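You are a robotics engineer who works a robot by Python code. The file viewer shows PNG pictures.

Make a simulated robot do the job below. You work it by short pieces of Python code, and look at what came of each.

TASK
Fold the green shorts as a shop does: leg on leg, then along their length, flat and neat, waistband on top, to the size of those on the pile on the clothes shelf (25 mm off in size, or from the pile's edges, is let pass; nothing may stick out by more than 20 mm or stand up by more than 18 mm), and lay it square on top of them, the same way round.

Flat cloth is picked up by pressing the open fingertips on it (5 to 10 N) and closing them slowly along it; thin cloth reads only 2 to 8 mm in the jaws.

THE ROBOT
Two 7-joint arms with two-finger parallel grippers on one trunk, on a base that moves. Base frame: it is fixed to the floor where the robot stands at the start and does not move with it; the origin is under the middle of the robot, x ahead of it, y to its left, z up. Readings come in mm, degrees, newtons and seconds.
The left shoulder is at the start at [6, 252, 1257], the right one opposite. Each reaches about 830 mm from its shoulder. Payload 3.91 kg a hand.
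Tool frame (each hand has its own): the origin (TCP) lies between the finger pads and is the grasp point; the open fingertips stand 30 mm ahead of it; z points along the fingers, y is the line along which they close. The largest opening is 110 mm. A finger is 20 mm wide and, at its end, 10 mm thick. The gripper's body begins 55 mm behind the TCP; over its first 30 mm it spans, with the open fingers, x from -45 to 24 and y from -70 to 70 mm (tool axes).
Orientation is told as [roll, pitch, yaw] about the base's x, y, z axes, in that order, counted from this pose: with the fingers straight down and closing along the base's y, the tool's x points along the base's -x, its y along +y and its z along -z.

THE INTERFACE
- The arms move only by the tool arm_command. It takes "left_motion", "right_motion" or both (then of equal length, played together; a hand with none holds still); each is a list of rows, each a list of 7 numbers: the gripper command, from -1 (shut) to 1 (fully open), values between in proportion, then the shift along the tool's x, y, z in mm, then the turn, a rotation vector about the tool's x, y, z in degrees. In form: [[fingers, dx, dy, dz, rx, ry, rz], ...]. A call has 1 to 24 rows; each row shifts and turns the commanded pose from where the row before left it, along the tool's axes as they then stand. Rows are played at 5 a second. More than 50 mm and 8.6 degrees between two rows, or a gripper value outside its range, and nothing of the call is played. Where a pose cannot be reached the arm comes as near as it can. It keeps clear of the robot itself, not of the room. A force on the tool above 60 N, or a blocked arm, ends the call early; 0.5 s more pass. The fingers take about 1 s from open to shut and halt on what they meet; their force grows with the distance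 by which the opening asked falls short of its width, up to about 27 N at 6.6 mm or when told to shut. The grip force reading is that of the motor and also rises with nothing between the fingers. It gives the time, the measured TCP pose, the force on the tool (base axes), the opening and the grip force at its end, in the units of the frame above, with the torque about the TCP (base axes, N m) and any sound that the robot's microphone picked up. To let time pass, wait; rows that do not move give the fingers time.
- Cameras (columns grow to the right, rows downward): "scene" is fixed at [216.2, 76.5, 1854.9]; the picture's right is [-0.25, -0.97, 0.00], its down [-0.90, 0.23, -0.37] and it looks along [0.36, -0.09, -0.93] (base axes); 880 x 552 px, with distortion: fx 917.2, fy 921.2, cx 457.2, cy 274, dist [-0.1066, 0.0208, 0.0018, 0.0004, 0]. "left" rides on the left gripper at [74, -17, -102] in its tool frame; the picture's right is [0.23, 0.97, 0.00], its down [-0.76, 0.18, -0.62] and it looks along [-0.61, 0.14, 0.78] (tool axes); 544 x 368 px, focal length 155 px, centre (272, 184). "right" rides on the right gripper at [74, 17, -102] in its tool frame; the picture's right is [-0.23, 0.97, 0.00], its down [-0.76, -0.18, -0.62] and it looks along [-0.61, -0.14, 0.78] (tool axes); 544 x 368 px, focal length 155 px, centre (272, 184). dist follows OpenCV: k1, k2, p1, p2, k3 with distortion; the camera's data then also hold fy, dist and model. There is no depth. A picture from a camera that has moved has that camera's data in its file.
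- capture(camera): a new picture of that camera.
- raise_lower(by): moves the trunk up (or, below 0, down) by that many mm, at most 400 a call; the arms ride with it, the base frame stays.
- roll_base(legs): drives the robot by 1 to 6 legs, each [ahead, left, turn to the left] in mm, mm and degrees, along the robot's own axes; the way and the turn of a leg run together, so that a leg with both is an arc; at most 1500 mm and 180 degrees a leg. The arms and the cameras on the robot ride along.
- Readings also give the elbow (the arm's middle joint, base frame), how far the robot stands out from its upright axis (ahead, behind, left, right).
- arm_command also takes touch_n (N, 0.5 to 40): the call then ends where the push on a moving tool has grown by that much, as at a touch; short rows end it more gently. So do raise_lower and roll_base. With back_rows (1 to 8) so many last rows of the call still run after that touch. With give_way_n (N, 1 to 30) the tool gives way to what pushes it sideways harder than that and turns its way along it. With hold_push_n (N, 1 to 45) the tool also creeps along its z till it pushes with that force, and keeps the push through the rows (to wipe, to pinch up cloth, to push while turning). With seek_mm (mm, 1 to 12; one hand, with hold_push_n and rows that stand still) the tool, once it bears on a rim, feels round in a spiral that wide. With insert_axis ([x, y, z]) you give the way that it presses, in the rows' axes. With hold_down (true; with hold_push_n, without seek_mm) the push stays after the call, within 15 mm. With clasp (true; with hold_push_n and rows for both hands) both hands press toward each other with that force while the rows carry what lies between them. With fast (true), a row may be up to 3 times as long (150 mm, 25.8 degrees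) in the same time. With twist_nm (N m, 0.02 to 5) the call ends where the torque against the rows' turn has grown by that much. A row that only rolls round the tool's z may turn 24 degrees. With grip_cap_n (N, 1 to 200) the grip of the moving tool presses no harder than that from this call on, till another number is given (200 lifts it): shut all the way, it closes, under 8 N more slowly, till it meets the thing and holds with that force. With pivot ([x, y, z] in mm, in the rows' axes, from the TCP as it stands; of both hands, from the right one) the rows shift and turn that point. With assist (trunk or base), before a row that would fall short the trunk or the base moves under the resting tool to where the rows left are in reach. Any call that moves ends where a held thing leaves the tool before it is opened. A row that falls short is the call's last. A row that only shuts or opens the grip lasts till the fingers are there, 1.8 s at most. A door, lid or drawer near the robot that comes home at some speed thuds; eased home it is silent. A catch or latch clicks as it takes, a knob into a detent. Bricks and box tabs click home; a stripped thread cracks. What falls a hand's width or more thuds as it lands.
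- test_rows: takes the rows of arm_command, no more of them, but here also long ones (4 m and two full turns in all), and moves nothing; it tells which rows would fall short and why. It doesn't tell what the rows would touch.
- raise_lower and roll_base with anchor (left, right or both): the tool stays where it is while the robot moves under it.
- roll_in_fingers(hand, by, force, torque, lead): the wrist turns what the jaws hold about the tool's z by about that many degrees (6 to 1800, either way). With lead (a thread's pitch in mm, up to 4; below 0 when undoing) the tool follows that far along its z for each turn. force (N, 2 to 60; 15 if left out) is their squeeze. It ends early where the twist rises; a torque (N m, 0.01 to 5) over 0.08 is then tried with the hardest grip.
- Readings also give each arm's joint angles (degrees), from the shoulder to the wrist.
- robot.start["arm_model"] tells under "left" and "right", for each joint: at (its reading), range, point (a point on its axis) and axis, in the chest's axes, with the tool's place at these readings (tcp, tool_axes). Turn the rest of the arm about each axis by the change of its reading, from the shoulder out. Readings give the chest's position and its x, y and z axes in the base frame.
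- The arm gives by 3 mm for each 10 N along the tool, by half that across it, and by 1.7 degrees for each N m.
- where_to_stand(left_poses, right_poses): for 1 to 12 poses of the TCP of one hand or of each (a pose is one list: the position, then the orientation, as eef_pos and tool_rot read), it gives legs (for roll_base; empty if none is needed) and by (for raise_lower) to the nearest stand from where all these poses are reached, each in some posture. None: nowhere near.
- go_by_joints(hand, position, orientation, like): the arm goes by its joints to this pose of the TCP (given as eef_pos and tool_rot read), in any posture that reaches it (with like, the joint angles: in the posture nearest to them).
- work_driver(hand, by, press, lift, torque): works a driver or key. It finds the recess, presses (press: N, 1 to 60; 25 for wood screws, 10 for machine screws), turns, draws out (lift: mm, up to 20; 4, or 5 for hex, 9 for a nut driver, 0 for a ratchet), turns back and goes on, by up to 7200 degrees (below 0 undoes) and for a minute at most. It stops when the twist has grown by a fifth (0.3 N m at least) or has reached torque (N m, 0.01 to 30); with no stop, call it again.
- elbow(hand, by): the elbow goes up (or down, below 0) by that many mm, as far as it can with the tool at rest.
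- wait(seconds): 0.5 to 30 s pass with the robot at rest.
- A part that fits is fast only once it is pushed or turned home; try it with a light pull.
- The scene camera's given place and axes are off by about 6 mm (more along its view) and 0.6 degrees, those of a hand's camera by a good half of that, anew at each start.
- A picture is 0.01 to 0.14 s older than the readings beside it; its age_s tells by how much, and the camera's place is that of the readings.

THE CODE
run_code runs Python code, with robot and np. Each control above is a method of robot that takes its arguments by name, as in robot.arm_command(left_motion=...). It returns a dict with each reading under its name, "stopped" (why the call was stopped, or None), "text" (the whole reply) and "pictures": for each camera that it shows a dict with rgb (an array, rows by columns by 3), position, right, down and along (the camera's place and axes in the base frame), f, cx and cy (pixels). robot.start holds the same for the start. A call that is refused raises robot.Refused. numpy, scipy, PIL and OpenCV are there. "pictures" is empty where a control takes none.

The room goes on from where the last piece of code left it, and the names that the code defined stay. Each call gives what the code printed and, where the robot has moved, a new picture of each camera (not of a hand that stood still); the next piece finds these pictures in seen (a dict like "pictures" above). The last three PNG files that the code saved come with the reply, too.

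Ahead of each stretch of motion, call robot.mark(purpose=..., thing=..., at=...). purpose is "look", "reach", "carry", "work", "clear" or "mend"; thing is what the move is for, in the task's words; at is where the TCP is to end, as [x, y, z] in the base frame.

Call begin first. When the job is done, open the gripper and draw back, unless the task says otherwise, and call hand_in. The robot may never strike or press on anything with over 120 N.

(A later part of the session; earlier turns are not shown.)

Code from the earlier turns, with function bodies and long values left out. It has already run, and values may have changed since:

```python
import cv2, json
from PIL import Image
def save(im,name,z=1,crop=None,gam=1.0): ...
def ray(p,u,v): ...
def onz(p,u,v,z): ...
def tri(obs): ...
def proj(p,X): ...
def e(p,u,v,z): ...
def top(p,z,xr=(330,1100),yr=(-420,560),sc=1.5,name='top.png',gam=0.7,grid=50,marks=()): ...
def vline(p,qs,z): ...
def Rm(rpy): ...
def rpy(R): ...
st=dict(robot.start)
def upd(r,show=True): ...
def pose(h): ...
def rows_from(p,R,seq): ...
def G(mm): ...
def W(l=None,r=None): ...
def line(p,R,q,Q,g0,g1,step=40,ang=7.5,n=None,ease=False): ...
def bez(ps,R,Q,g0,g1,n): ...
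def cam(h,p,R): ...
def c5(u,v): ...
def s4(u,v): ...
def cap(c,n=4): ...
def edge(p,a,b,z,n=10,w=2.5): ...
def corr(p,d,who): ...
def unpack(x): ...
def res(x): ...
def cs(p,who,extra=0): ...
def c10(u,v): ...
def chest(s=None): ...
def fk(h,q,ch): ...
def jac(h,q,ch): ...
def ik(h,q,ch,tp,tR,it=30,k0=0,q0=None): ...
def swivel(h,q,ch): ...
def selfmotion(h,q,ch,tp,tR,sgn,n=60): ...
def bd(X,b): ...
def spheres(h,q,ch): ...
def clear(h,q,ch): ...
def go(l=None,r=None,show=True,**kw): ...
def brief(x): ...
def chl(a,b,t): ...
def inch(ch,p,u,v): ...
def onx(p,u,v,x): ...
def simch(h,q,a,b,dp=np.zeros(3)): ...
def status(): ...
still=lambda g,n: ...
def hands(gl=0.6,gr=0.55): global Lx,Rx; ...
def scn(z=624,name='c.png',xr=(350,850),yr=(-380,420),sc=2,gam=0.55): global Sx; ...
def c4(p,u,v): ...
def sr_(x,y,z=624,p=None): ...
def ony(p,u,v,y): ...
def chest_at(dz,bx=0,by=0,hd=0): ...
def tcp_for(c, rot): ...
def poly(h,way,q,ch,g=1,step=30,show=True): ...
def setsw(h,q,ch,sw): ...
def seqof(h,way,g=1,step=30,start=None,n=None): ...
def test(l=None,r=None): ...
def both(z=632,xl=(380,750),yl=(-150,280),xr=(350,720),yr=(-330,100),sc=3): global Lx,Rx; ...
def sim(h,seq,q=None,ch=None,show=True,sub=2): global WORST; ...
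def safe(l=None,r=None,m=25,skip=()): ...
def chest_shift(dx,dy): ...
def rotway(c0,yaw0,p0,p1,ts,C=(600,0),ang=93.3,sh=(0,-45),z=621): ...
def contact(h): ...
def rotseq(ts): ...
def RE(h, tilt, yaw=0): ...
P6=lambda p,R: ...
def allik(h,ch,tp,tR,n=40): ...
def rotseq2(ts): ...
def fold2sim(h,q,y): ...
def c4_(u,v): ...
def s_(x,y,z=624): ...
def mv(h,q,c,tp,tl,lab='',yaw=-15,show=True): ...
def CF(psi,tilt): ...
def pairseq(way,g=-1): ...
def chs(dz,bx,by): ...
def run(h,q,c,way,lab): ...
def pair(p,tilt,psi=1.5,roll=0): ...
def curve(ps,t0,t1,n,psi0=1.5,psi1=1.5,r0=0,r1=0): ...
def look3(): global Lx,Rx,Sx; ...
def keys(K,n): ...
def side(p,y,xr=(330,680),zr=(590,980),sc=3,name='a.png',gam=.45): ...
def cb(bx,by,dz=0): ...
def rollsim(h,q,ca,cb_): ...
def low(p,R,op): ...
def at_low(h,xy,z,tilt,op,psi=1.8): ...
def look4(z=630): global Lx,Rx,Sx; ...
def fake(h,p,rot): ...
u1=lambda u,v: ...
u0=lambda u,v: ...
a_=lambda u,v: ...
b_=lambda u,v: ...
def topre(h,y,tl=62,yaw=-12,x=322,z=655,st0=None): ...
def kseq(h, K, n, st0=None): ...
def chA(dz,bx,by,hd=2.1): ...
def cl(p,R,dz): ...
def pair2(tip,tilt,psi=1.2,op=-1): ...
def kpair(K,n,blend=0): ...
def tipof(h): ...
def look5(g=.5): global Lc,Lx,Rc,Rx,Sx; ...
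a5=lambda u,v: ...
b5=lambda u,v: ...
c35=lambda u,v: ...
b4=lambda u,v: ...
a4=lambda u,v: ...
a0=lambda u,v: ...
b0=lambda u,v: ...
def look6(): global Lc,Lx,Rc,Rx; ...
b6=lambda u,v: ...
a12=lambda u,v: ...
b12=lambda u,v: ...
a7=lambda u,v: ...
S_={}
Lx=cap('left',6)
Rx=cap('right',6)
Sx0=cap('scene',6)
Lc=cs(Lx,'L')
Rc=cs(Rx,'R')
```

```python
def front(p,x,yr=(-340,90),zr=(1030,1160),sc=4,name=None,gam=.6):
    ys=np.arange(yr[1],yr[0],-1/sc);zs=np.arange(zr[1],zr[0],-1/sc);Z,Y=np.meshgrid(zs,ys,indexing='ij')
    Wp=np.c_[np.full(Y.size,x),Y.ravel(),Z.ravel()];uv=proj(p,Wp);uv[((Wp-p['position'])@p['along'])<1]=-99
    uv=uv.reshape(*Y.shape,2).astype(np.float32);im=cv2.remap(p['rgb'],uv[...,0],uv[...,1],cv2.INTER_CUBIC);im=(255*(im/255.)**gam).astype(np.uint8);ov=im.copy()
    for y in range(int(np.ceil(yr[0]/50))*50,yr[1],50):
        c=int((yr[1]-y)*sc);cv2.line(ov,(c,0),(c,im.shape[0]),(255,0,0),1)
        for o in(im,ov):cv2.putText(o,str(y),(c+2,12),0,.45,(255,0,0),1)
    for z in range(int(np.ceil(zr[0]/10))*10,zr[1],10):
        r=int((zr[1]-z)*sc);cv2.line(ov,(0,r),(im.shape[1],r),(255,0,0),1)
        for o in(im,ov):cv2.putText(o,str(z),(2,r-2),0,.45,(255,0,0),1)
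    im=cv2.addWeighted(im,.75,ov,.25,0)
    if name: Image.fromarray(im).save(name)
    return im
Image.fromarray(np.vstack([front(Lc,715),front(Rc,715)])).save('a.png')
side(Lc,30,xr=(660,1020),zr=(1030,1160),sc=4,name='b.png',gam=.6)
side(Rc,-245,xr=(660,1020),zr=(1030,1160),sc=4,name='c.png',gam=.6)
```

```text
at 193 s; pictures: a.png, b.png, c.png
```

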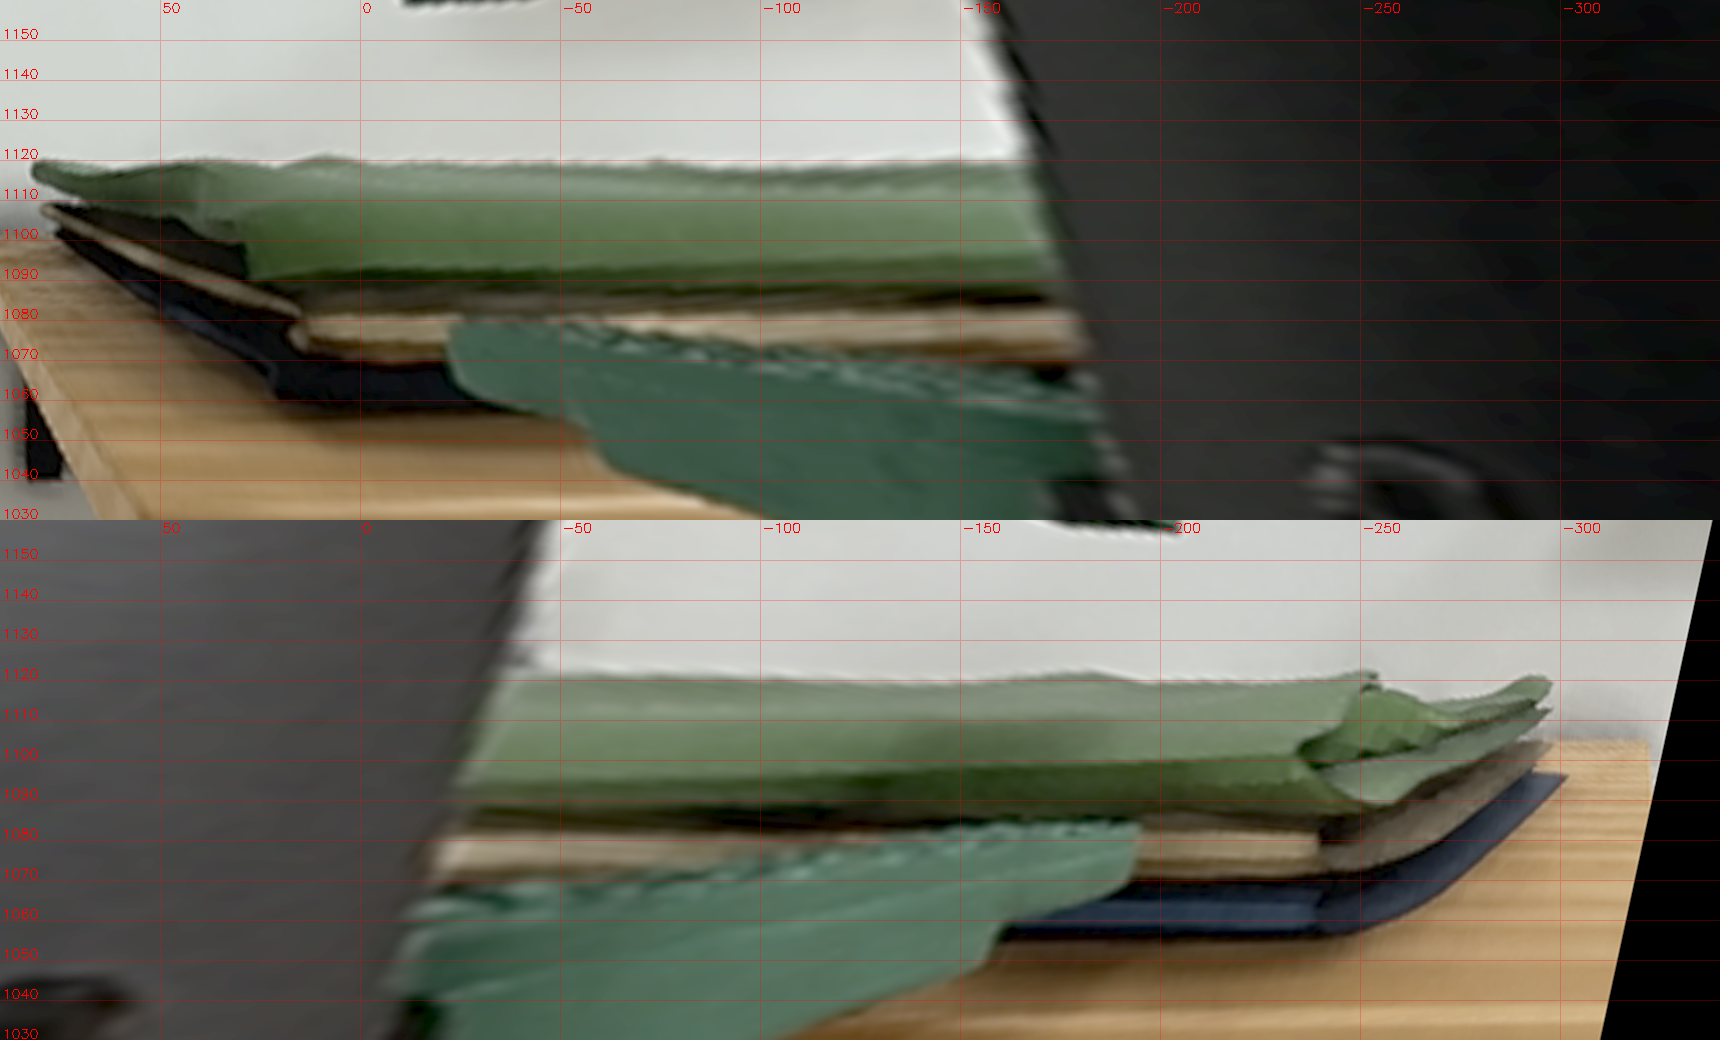

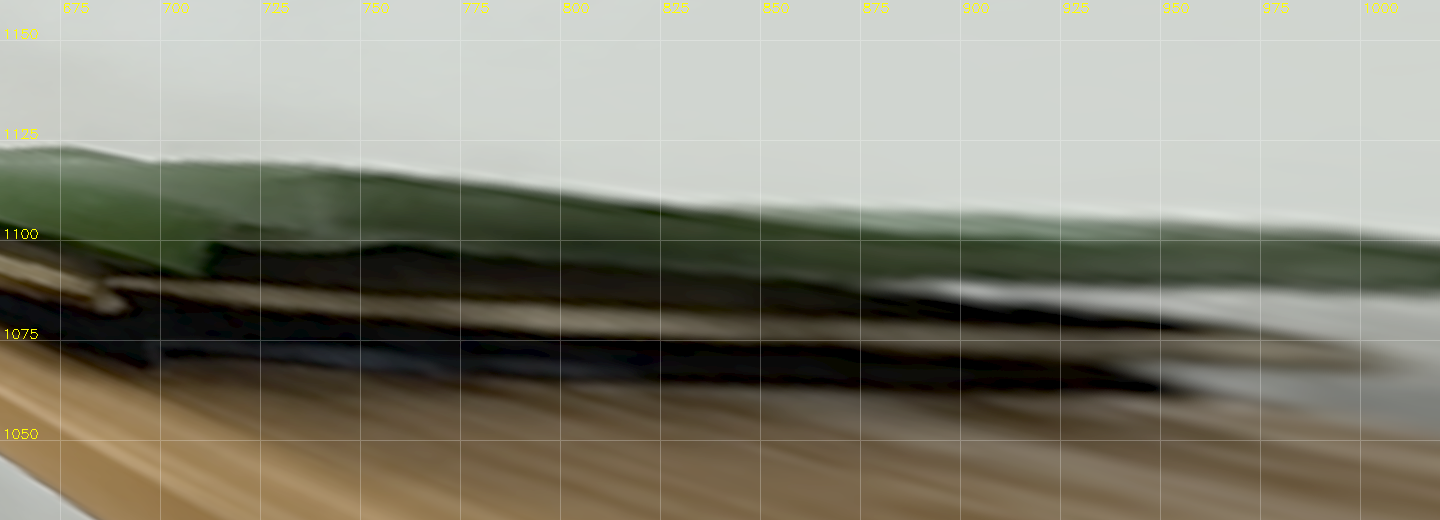

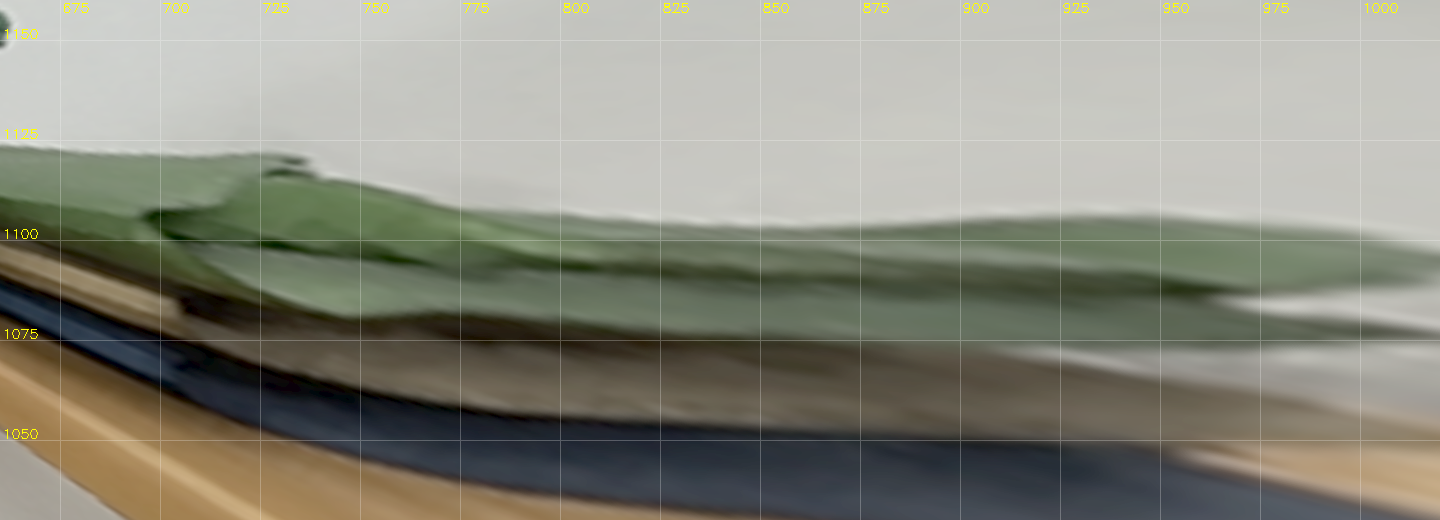

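```python
Lpre,Rpre=Lc,Rc
def contact_tcp(h,c,tilt,yaw,op):
    R=RE(h,tilt,yaw)
    s=-1 if R[2,1]>0 else 1
    return np.array(c,float)-R@np.array([0,s*(op/2+10),30.])
for h in('left','right'):
    p,R=pose(h);print(h,p.round(1),R[:,2].round(2),R[:,1].round(2),low(p,R,50).round(1))
cl=contact_tcp('left',(732,-45,1112),66,-10,50);cr=contact_tcp('right',(736,-180,1112),66,-10,50)
print(cl,cr)
pl,pr=pose('left')[0],pose('right')[0]
def patpath(h,p,c):
    K=[[0,*p,79,-10,50],[0.3,p[0]+12,p[1]+(c[1]-p[1])*.2,p[2]+38,75,-10,50],[0.7,c[0]-8,c[1]+(p[1]-c[1])*.08,c[2]+24,67,-10,50],[1,*c,66,-10,50]]
    return kseq(h,K,9)
l=patpath('left',pl,cl);r=patpath('right',pr,cr)
for a,b in zip(l,r): print(low(a[1],a[2],50).round(0),low(b[1],b[2],50).round(0))
print(safe(l,r,skip=('pile',)))
```

```text
left [ 623.3   21.4 1129.9] [ 0.97 -0.16 -0.19] [0.19 0.01 0.98] [ 647.2   26.4 1089.5]
right [ 637.4 -232.2 1129.7] [ 0.96  0.19 -0.19] [-0.19 -0.01 -0.98] [ 661.5 -236.5 1089.4]
[ 719.24578303  -39.79055467 1155.990813  ] [ 723.24578303 -185.20944533 1155.990813  ]
[ 648.   24. 1107.] [ 663. -234. 1107.]
[ 653.   18. 1120.] [ 667. -231. 1120.]
[ 659.   11. 1127.] [ 673. -225. 1127.]
[ 679.   -2. 1131.] [ 690. -215. 1131.]
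[ 705.  -17. 1134.] [ 712. -203. 1134.]
[ 724.  -29. 1136.] [ 728. -195. 1136.]
[ 729.  -32. 1133.] [ 733. -192. 1133.]
[ 732.  -34. 1124.] [ 736. -190. 1124.]
[ 734.  -35. 1111.] [ 738. -190. 1111.]
left err 0.0 lim (18, 4, 0) q [ 93.  10. -41.  97.  17. -83. -50.] elbow [ 425.  190. 1029.] sw 42 {'pile': (59, 'body', 8)}
right err 0.0 lim (17, 4, 0) q [ 97.  20. -47. 101.  22. -83. -42.] elbow [ 444. -444. 1051.] sw 51 {'pile': (59, 'body', 8)}
every row is in reach
True
at 193 s; pictures: scene
```

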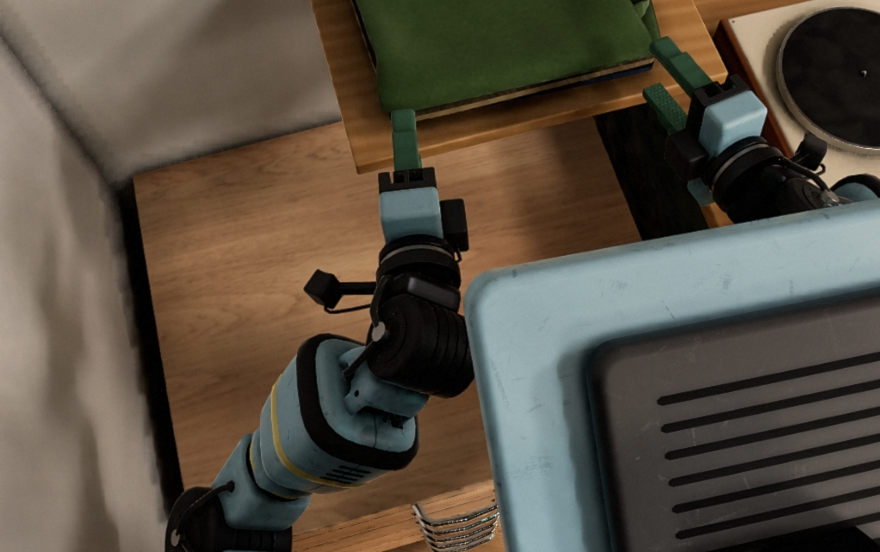

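```python
robot.mark(purpose='work',thing='fold of the green shorts (press flat)',at=[float(v) for v in cl-[0,0,14]])
x=go(l,r)
if not x['stopped']:
    l2=[(G(50),cl-[0,0,d],RE('left',66,-10)) for d in np.r_[3,6,8,np.arange(9.5,27,1.5)]]
    r2=[(G(50),cr-[0,0,d],RE('right',66,-10)) for d in np.r_[3,6,8,np.arange(9.5,27,1.5)]]
    x=go(l2,r2,touch_n=4)
    for h in('left','right'):
        p,R=pose(h);print(h,low(p,R,50).round(1))
hands()
```

```text
stopped: None t 195.2
  left [720.0, -39.7, 1155.8] [66.5, -3.9, -98.9] F [0.2, 0.1, 1.2] open 50.8 grip 0.0 q [92.9, 9.9, -41.4, 97.3, 16.4, -83.3, -49.4] elbow [424.8, 190.1, 1028.9]
  right [723.4, -185.0, 1155.9] [-66.6, -4.3, 99.2] F [0.8, -0.1, 0.1] open 50.4 grip 0.1 q [96.7, 20.3, -47.5, 101.3, 22.0, -82.7, -41.0] elbow [443.9, -446.0, 1052.1]
  base [63.0, -112.3, 2.0] chest [105.3, -111.6, 1149.6] [0.8951, 0.0332, -0.4447] out [700.0, 290.0, 360.0, 420.0] trunk [-403.0, 111.0]
   ["left joints allow a turn about the tool's z of: [200.0, -110.0]", "right joints allow a turn about the tool's z of: [150.0, -200.0]", 'stops so far: 1']
stopped: stopped in row 10 (right hand): the force on the tool changed by as much as was asked; the commanded pose now lies on the row's line, as far along as the tool got t 197.7
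  left [718.0, -39.5, 1143.4] [66.2, -4.1, -99.2] F [0.7, 0.1, 3.0] open 50.4 grip 0.1 q [91.4, 10.4, -41.6, 98.1, 16.3, -82.6, -49.1] elbow [422.0, 193.2, 1021.0]
  right [722.9, -185.1, 1143.4] [-66.1, -4.1, 99.2] F [0.8, 0.3, 2.5] open 50.0 grip 0.0 q [95.5, 20.6, -48.0, 101.6, 21.4, -82.2, -40.8] elbow [441.1, -447.0, 1045.9]
  base [62.9, -112.3, 2.0] chest [104.8, -111.3, 1149.9] [0.8953, 0.0332, -0.4443] out [700.0, 290.0, 360.0, 420.0] trunk [-404.0, 110.0]
   ["left joints allow a turn about the tool's z of: [210.0, -110.0]", "right joints allow a turn about the tool's z of: [150.0, -200.0]", 'stops so far: 1', "stopped in row 10 (right hand): the force on the tool changed by as much as was asked; the commanded pose now lies on the row's line, as far along as the tool got"]
left [ 732.2  -34.9 1098.7]
right [ 737.1 -189.7 1098.6]
at 198 s; pictures: scene, right, left, a.png, b.png
```

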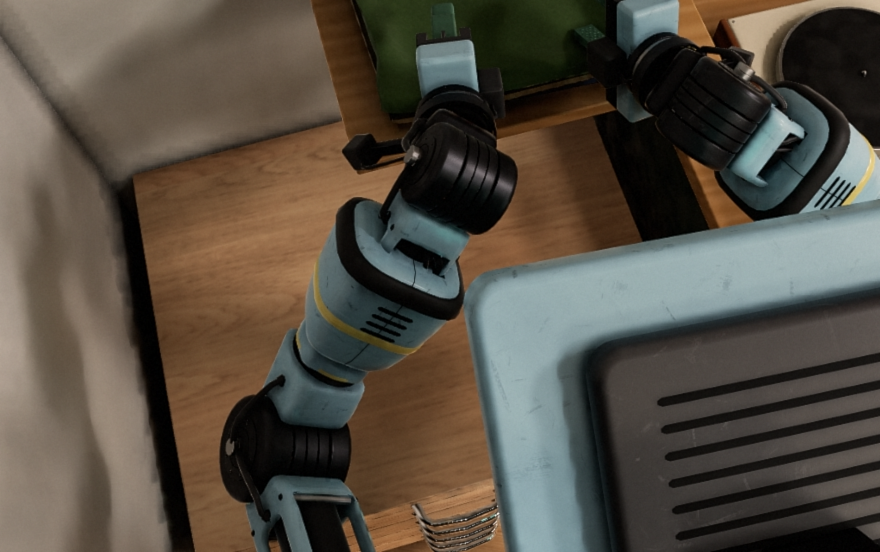

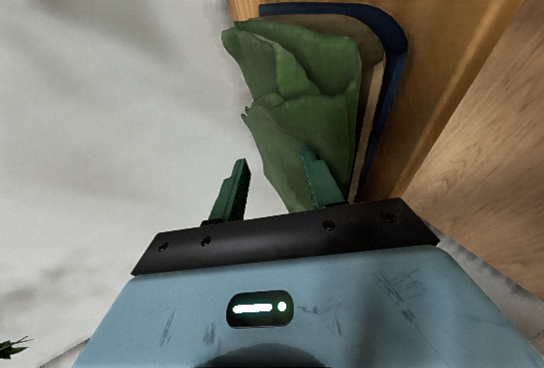

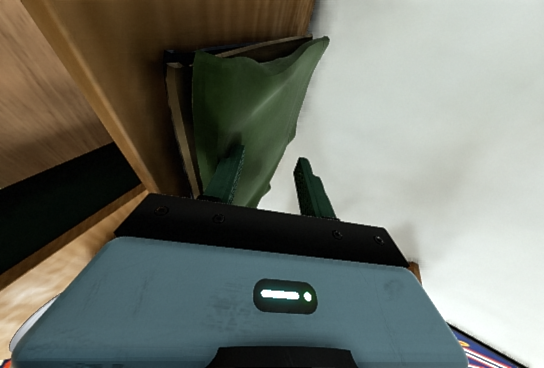

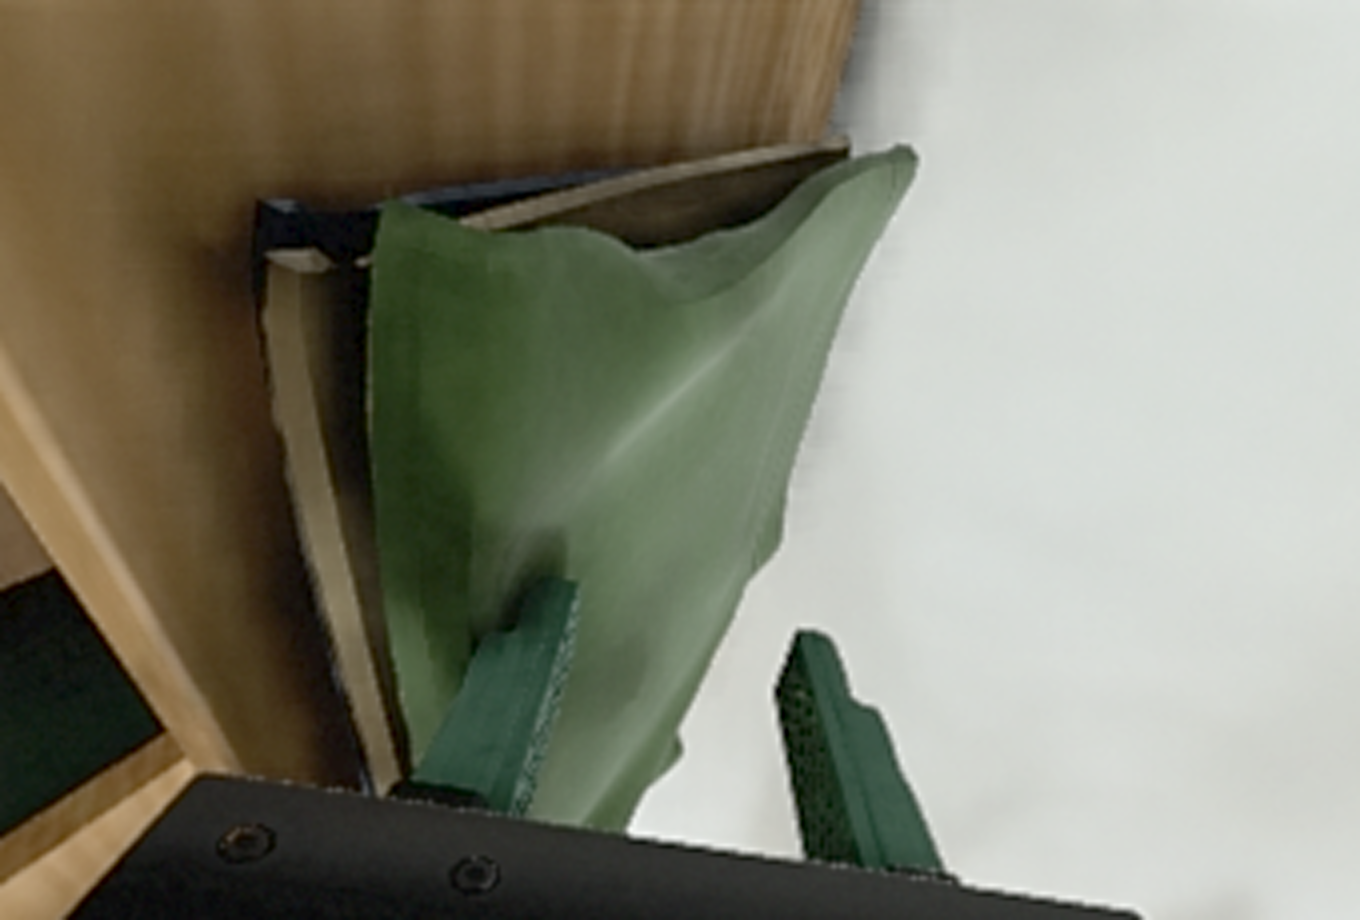

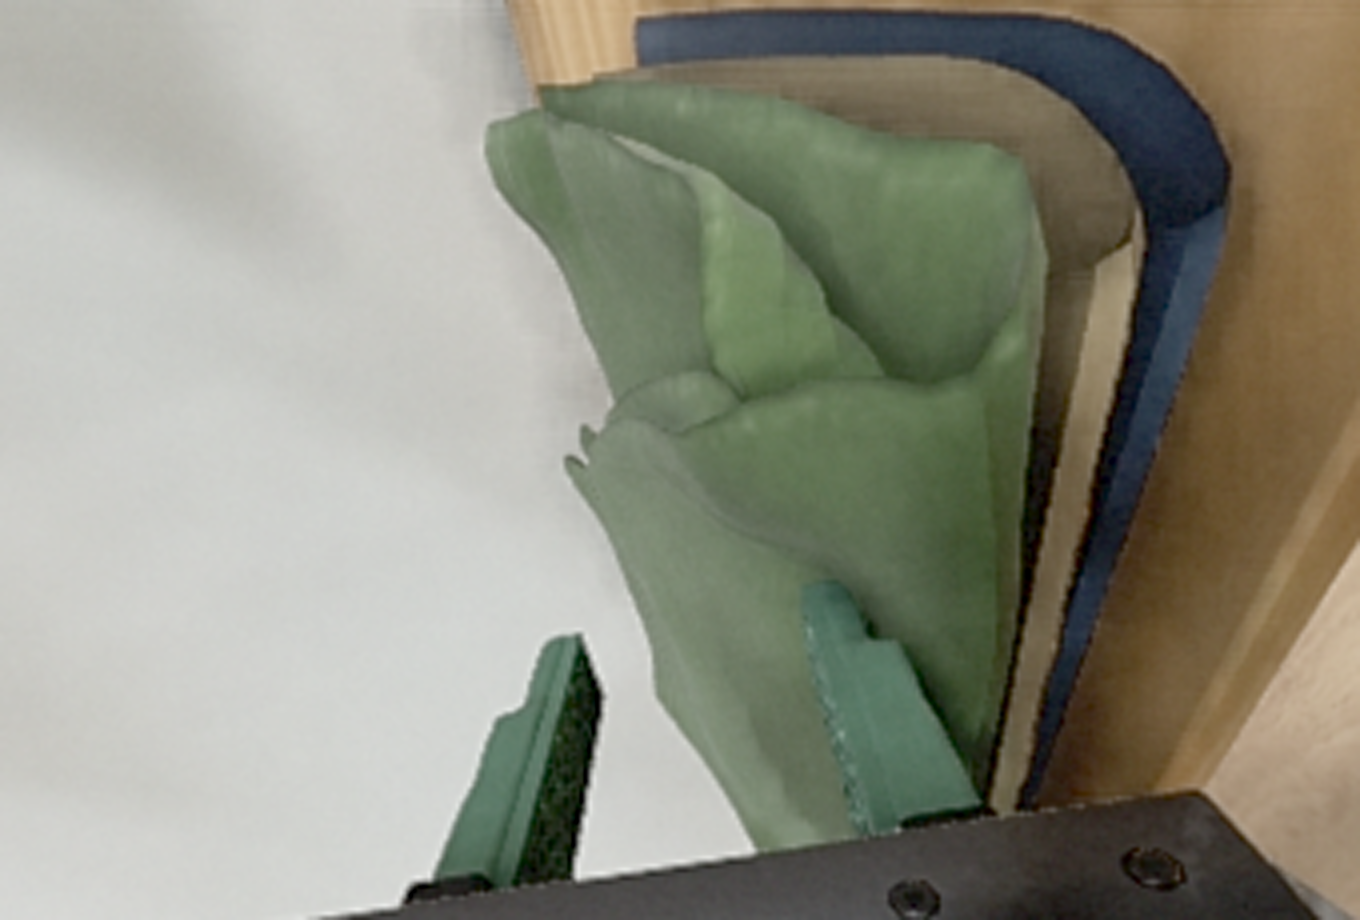

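```python
Lp=cs(cap('left',4),'L');Rp=cs(cap('right',4),'R')
pl,Rl=pose('left');pr,Rr=pose('right')
x=go([(G(50),pl-[0,0,d],Rl) for d in(1,2,2,2)],[(G(50),pr-[0,0,d],Rr) for d in(1,2,2,2)])
```

```text
stopped: None t 198.6
  left [717.6, -39.8, 1142.5] [66.4, -4.1, -99.3] F [0.8, 0.3, 5.8] open 50.0 grip 0.1 q [91.1, 10.5, -41.7, 98.3, 16.0, -82.3, -49.0] elbow [421.0, 192.8, 1020.2]
  right [722.8, -185.3, 1142.1] [-66.3, -4.1, 99.2] F [1.1, -0.1, 4.8] open 49.7 grip 0.0 q [95.3, 20.6, -48.0, 101.8, 21.2, -82.0, -40.7] elbow [440.9, -448.1, 1044.1]
  base [63.0, -112.3, 2.0] chest [104.7, -111.4, 1150.0] [0.8954, 0.0331, -0.4441] out [700.0, 290.0, 360.0, 420.0] trunk [-404.0, 110.0]
   ["left joints allow a turn about the tool's z of: [210.0, -110.0]", "right joints allow a turn about the tool's z of: [150.0, -200.0]", 'stops so far: 1']
at 199 s; pictures: scene
```

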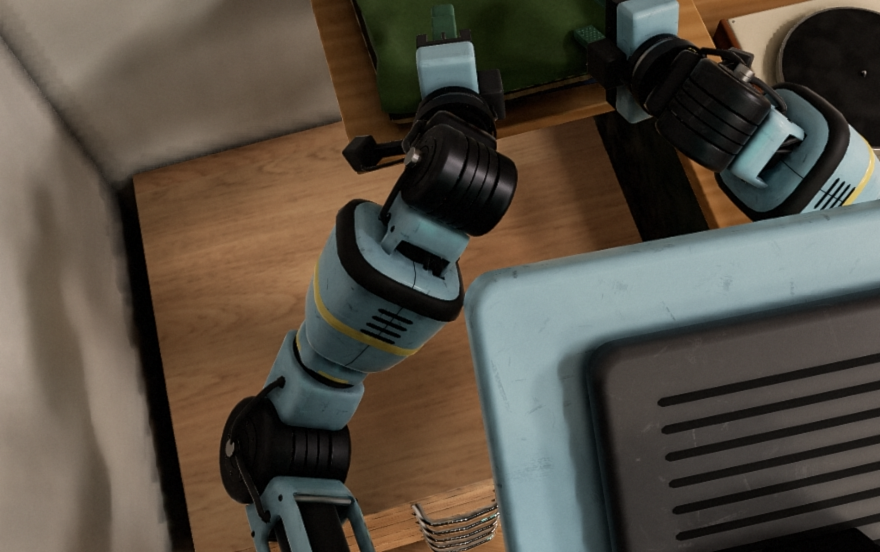

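```python
pl,Rl=pose('left');pr,Rr=pose('right')
cl2=contact_tcp('left',(730,4,1132),66,-10,50);cr2=contact_tcp('right',(738,-232,1132),66,-10,50)
def hop(h,p,c):
    K=[[0,*p,66,-10,50],[0.35,p[0],p[1],p[2]+20,66,-10,50],[0.6,p[0]*.8+c[0]*.2,p[1]*.75+c[1]*.25,c[2]-1,66,-10,50],[1,*c,66,-10,50]]
    return kseq(h,K,6)
l=hop('left',pl,cl2);r=hop('right',pr,cr2)
for a,b in zip(l,r): print(low(a[1],a[2],50).round(0),low(b[1],b[2],50).round(0))
if safe(l,r,skip=('pile',)):
    robot.mark(purpose='work',thing='fold of the green shorts (press flat)',at=[float(v) for v in cl2-[0,0,34]])
    x=go(l,r)
    hands()
    Lq=cs(cap('left',4),'L');Rq=cs(cap('right',4),'R')
```

```text
[ 732.  -35. 1108.] [ 737. -190. 1107.]
[ 732.  -35. 1117.] [ 737. -190. 1116.]
[ 732.  -29. 1127.] [ 737. -196. 1127.]
[ 732.  -18. 1131.] [ 738. -208. 1131.]
[ 732.   -4. 1131.] [ 739. -223. 1131.]
[ 732.   14. 1131.] [ 740. -242. 1131.]
left err 0.0 lim (30, 6, 2) q [ 93.  15. -37. 100.  22. -84. -53.] elbow [ 420.  222. 1036.] sw 41 {'pile': (57, 'body', 0)}
right err 0.0 lim (31, 6, 2) q [ 97.  26. -43. 103.  28. -82. -45.] elbow [ 434. -480. 1061.] sw 51 {'pile': (57, 'body', 0)}
every row is in reach
stopped: None t 201.1
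  left [718.7, 9.2, 1174.3] [66.1, -4.2, -99.2] F [0.3, -0.3, 0.4] open 50.8 grip 0.0 q [93.4, 15.3, -36.9, 99.7, 22.5, -84.1, -53.2] elbow [420.0, 222.9, 1034.7]
  right [725.9, -236.1, 1173.7] [-65.9, -4.1, 99.1] F [0.7, -0.1, 0.0] open 50.4 grip 0.2 q [97.0, 26.0, -43.2, 102.8, 27.9, -82.5, -45.4] elbow [435.0, -479.0, 1059.0]
  base [63.0, -112.3, 2.0] chest [105.5, -111.4, 1149.6] [0.8951, 0.0332, -0.4447] out [700.0, 290.0, 400.0, 460.0] trunk [-404.0, 110.0]
   ["left joints allow a turn about the tool's z of: [200.0, -130.0]", "right joints allow a turn about the tool's z of: [170.0, -190.0]", 'stops so far: 1']
at 201 s; pictures: scene, right, left, a.png, b.png
```

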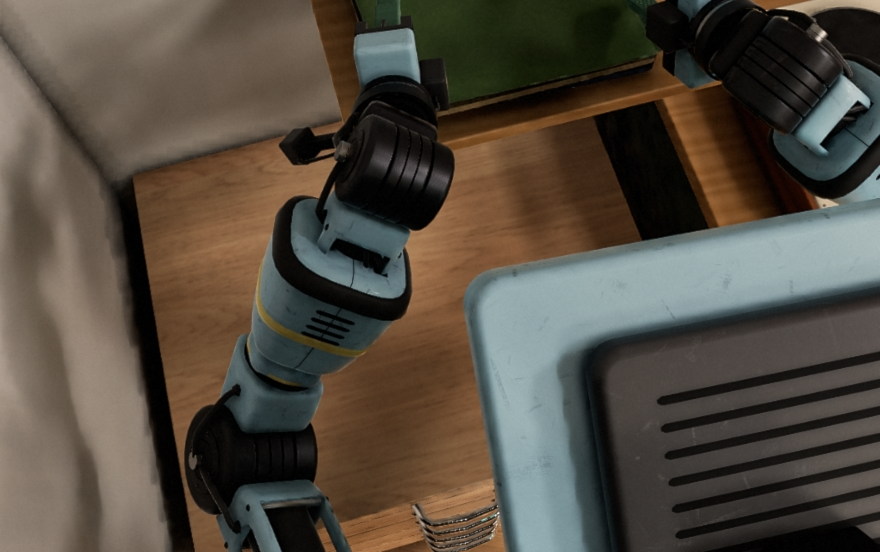

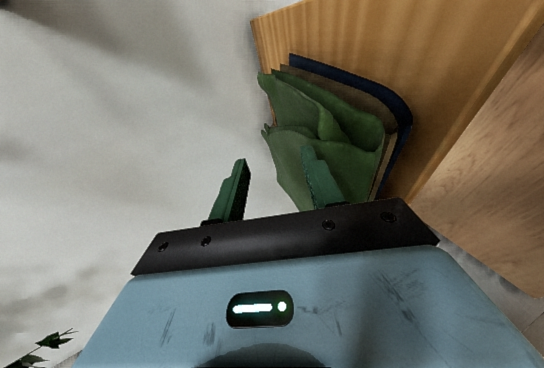

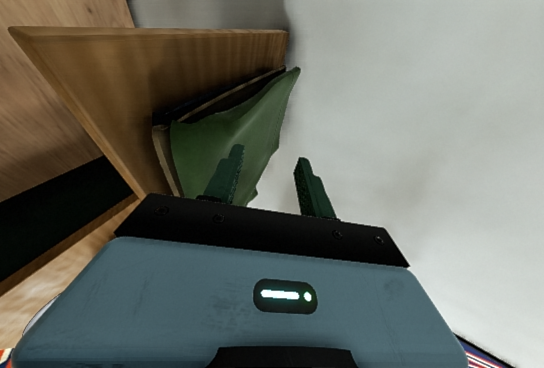

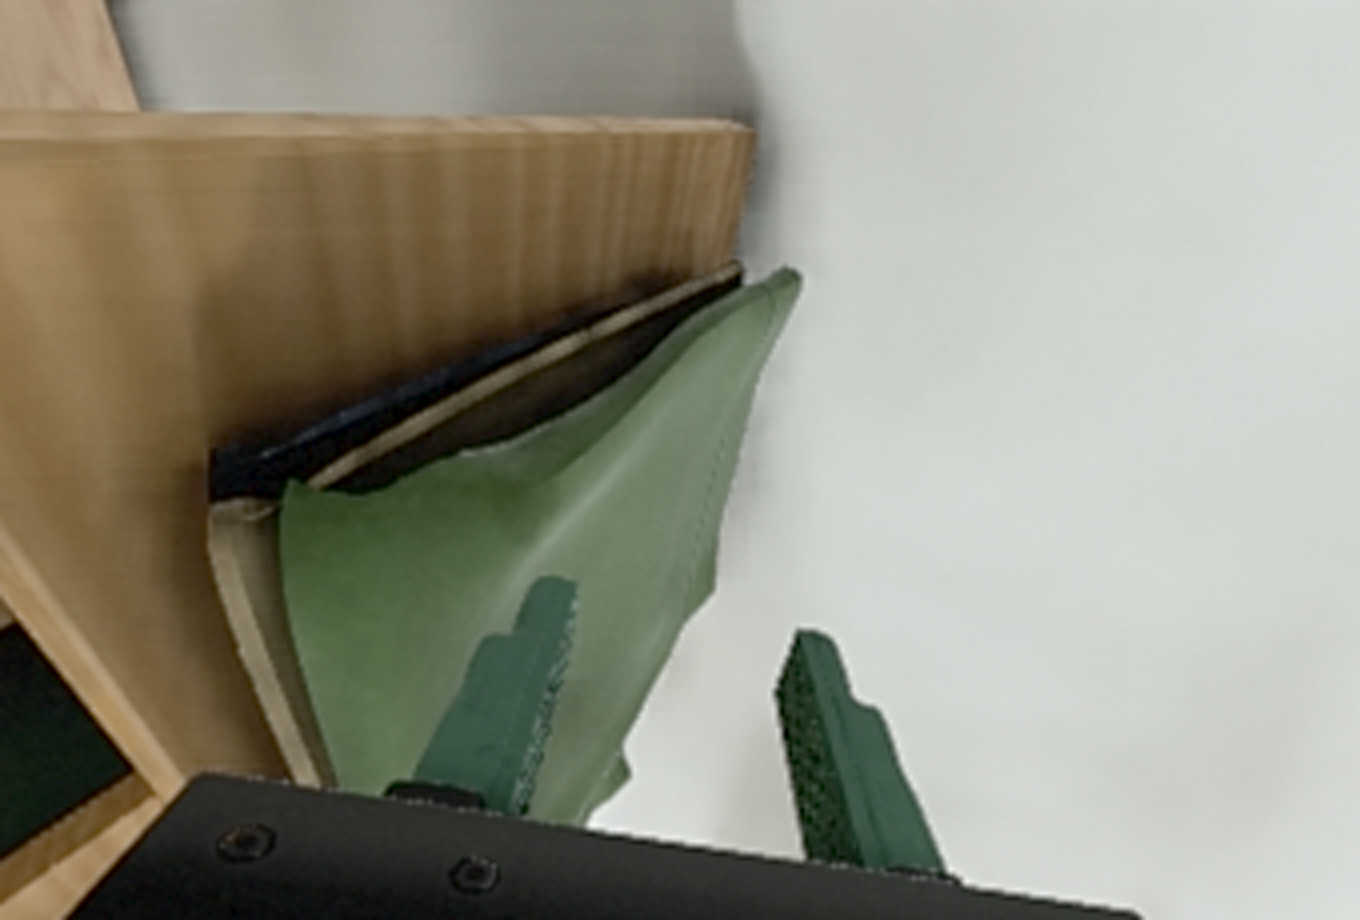

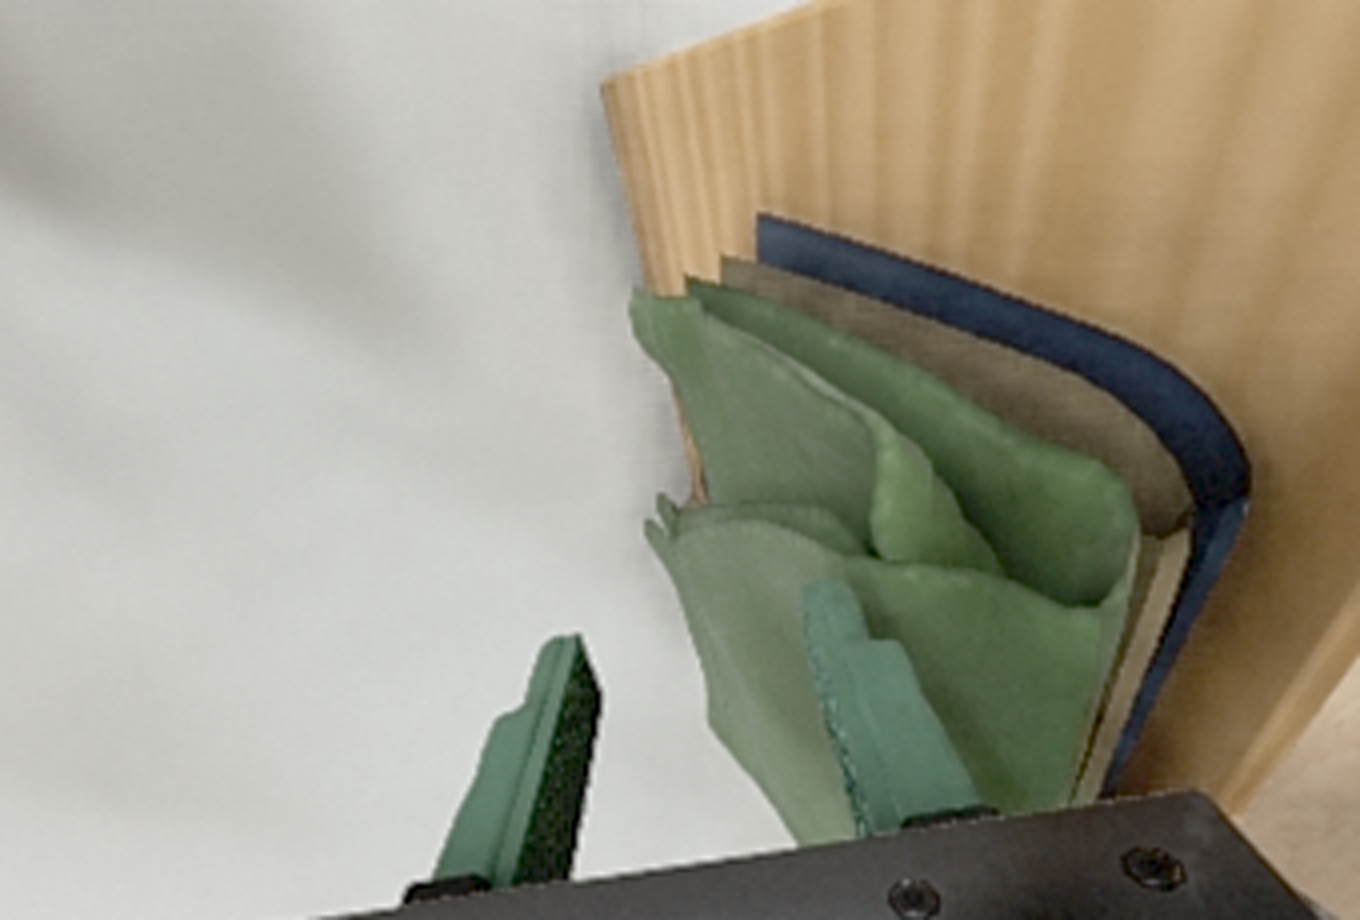

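```python
f4=lambda u,v:(u/4+100-.375,v/4-.375)
print('waist L',tri([(Lq,*f4(794,270)),(Lp,*f4(908,149)),(Rq,*f4(709,718)),(Rp,*f4(657,692))]))
print('waist R top',tri([(Lq,*f4(715,592)),(Lp,*f4(780,545)),(Rq,*f4(645,522)),(Rp,*f4(566,460))]))
print('waist R 2nd',tri([(Lq,*f4(715,592)),(Lp,*f4(780,545)),(Rq,*f4(660,494)),(Rp,*f4(583,428))]))
print('hem top',tri([(Lq,*f4(630,775)),(Rq,*f4(635,289)),(Rp,*f4(490,125))]))
print('hem low',tri([(Rpre,770/3-.33,167/3-.33),(Rq,*f4(686,276)),(Rp,*f4(540,86))]))
print('beige hem',tri([(Rpre,800/3-.33,158/3-.33),(Rq,*f4(722,255))]), onz(Rq,*f4(722,255),1074))
print('blue hem',tri([(Rpre,824/3-.33,127/3-.33),(Rq,*f4(758,213)),(Rp,*f4(637,17))]))
print('beige waist L',tri([(Lpre,848/3-.33,203/3-.33),(Lq,*f4(739,262)),(Lp,*f4(848,138))]))
top(Lq,1100,xr=(650,1030),yr=(-340,90),sc=3,name='a.png',gam=.6)
top(Rq,1100,xr=(650,1030),yr=(-340,90),sc=3,name='b.png',gam=.6)
Image.fromarray(np.vstack([front(Rpre,730,yr=(-300,-150),zr=(1070,1140),sc=8),front(Rq,730,yr=(-300,-150),zr=(1070,1140),sc=8)])).save('c.png')
```

```text
waist L (array([ 974.8,   39.8, 1101.2]), [3.1, 2.2, 1.6, 3.9])
waist R top (array([ 976.5, -139.9, 1106.4]), [0.9, 1.0, 1.2, 0.3])
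waist R 2nd (array([ 986.3, -147.4, 1097.1]), [7.2, 8.3, 8.2, 7.1])
hem top (array([ 900.8, -267.9, 1104.8]), [1.0, 1.2, 0.2])
hem low (array([ 875.5, -271.4, 1093.6]), [1.4, 0.3, 1.4])
beige hem (array([ 888.6, -268.7, 1073.1]), [1.2, 1.2]) [ 886.62218659 -270.32849953 1074.        ]
blue hem (array([ 885.6, -277.9, 1058.2]), [0.8, 0.3, 0.8])
beige waist L (array([ 960. ,   37.5, 1076.6]), [0.8, 0.5, 1.3])
at 201 s; pictures: a.png, b.png, c.png
```

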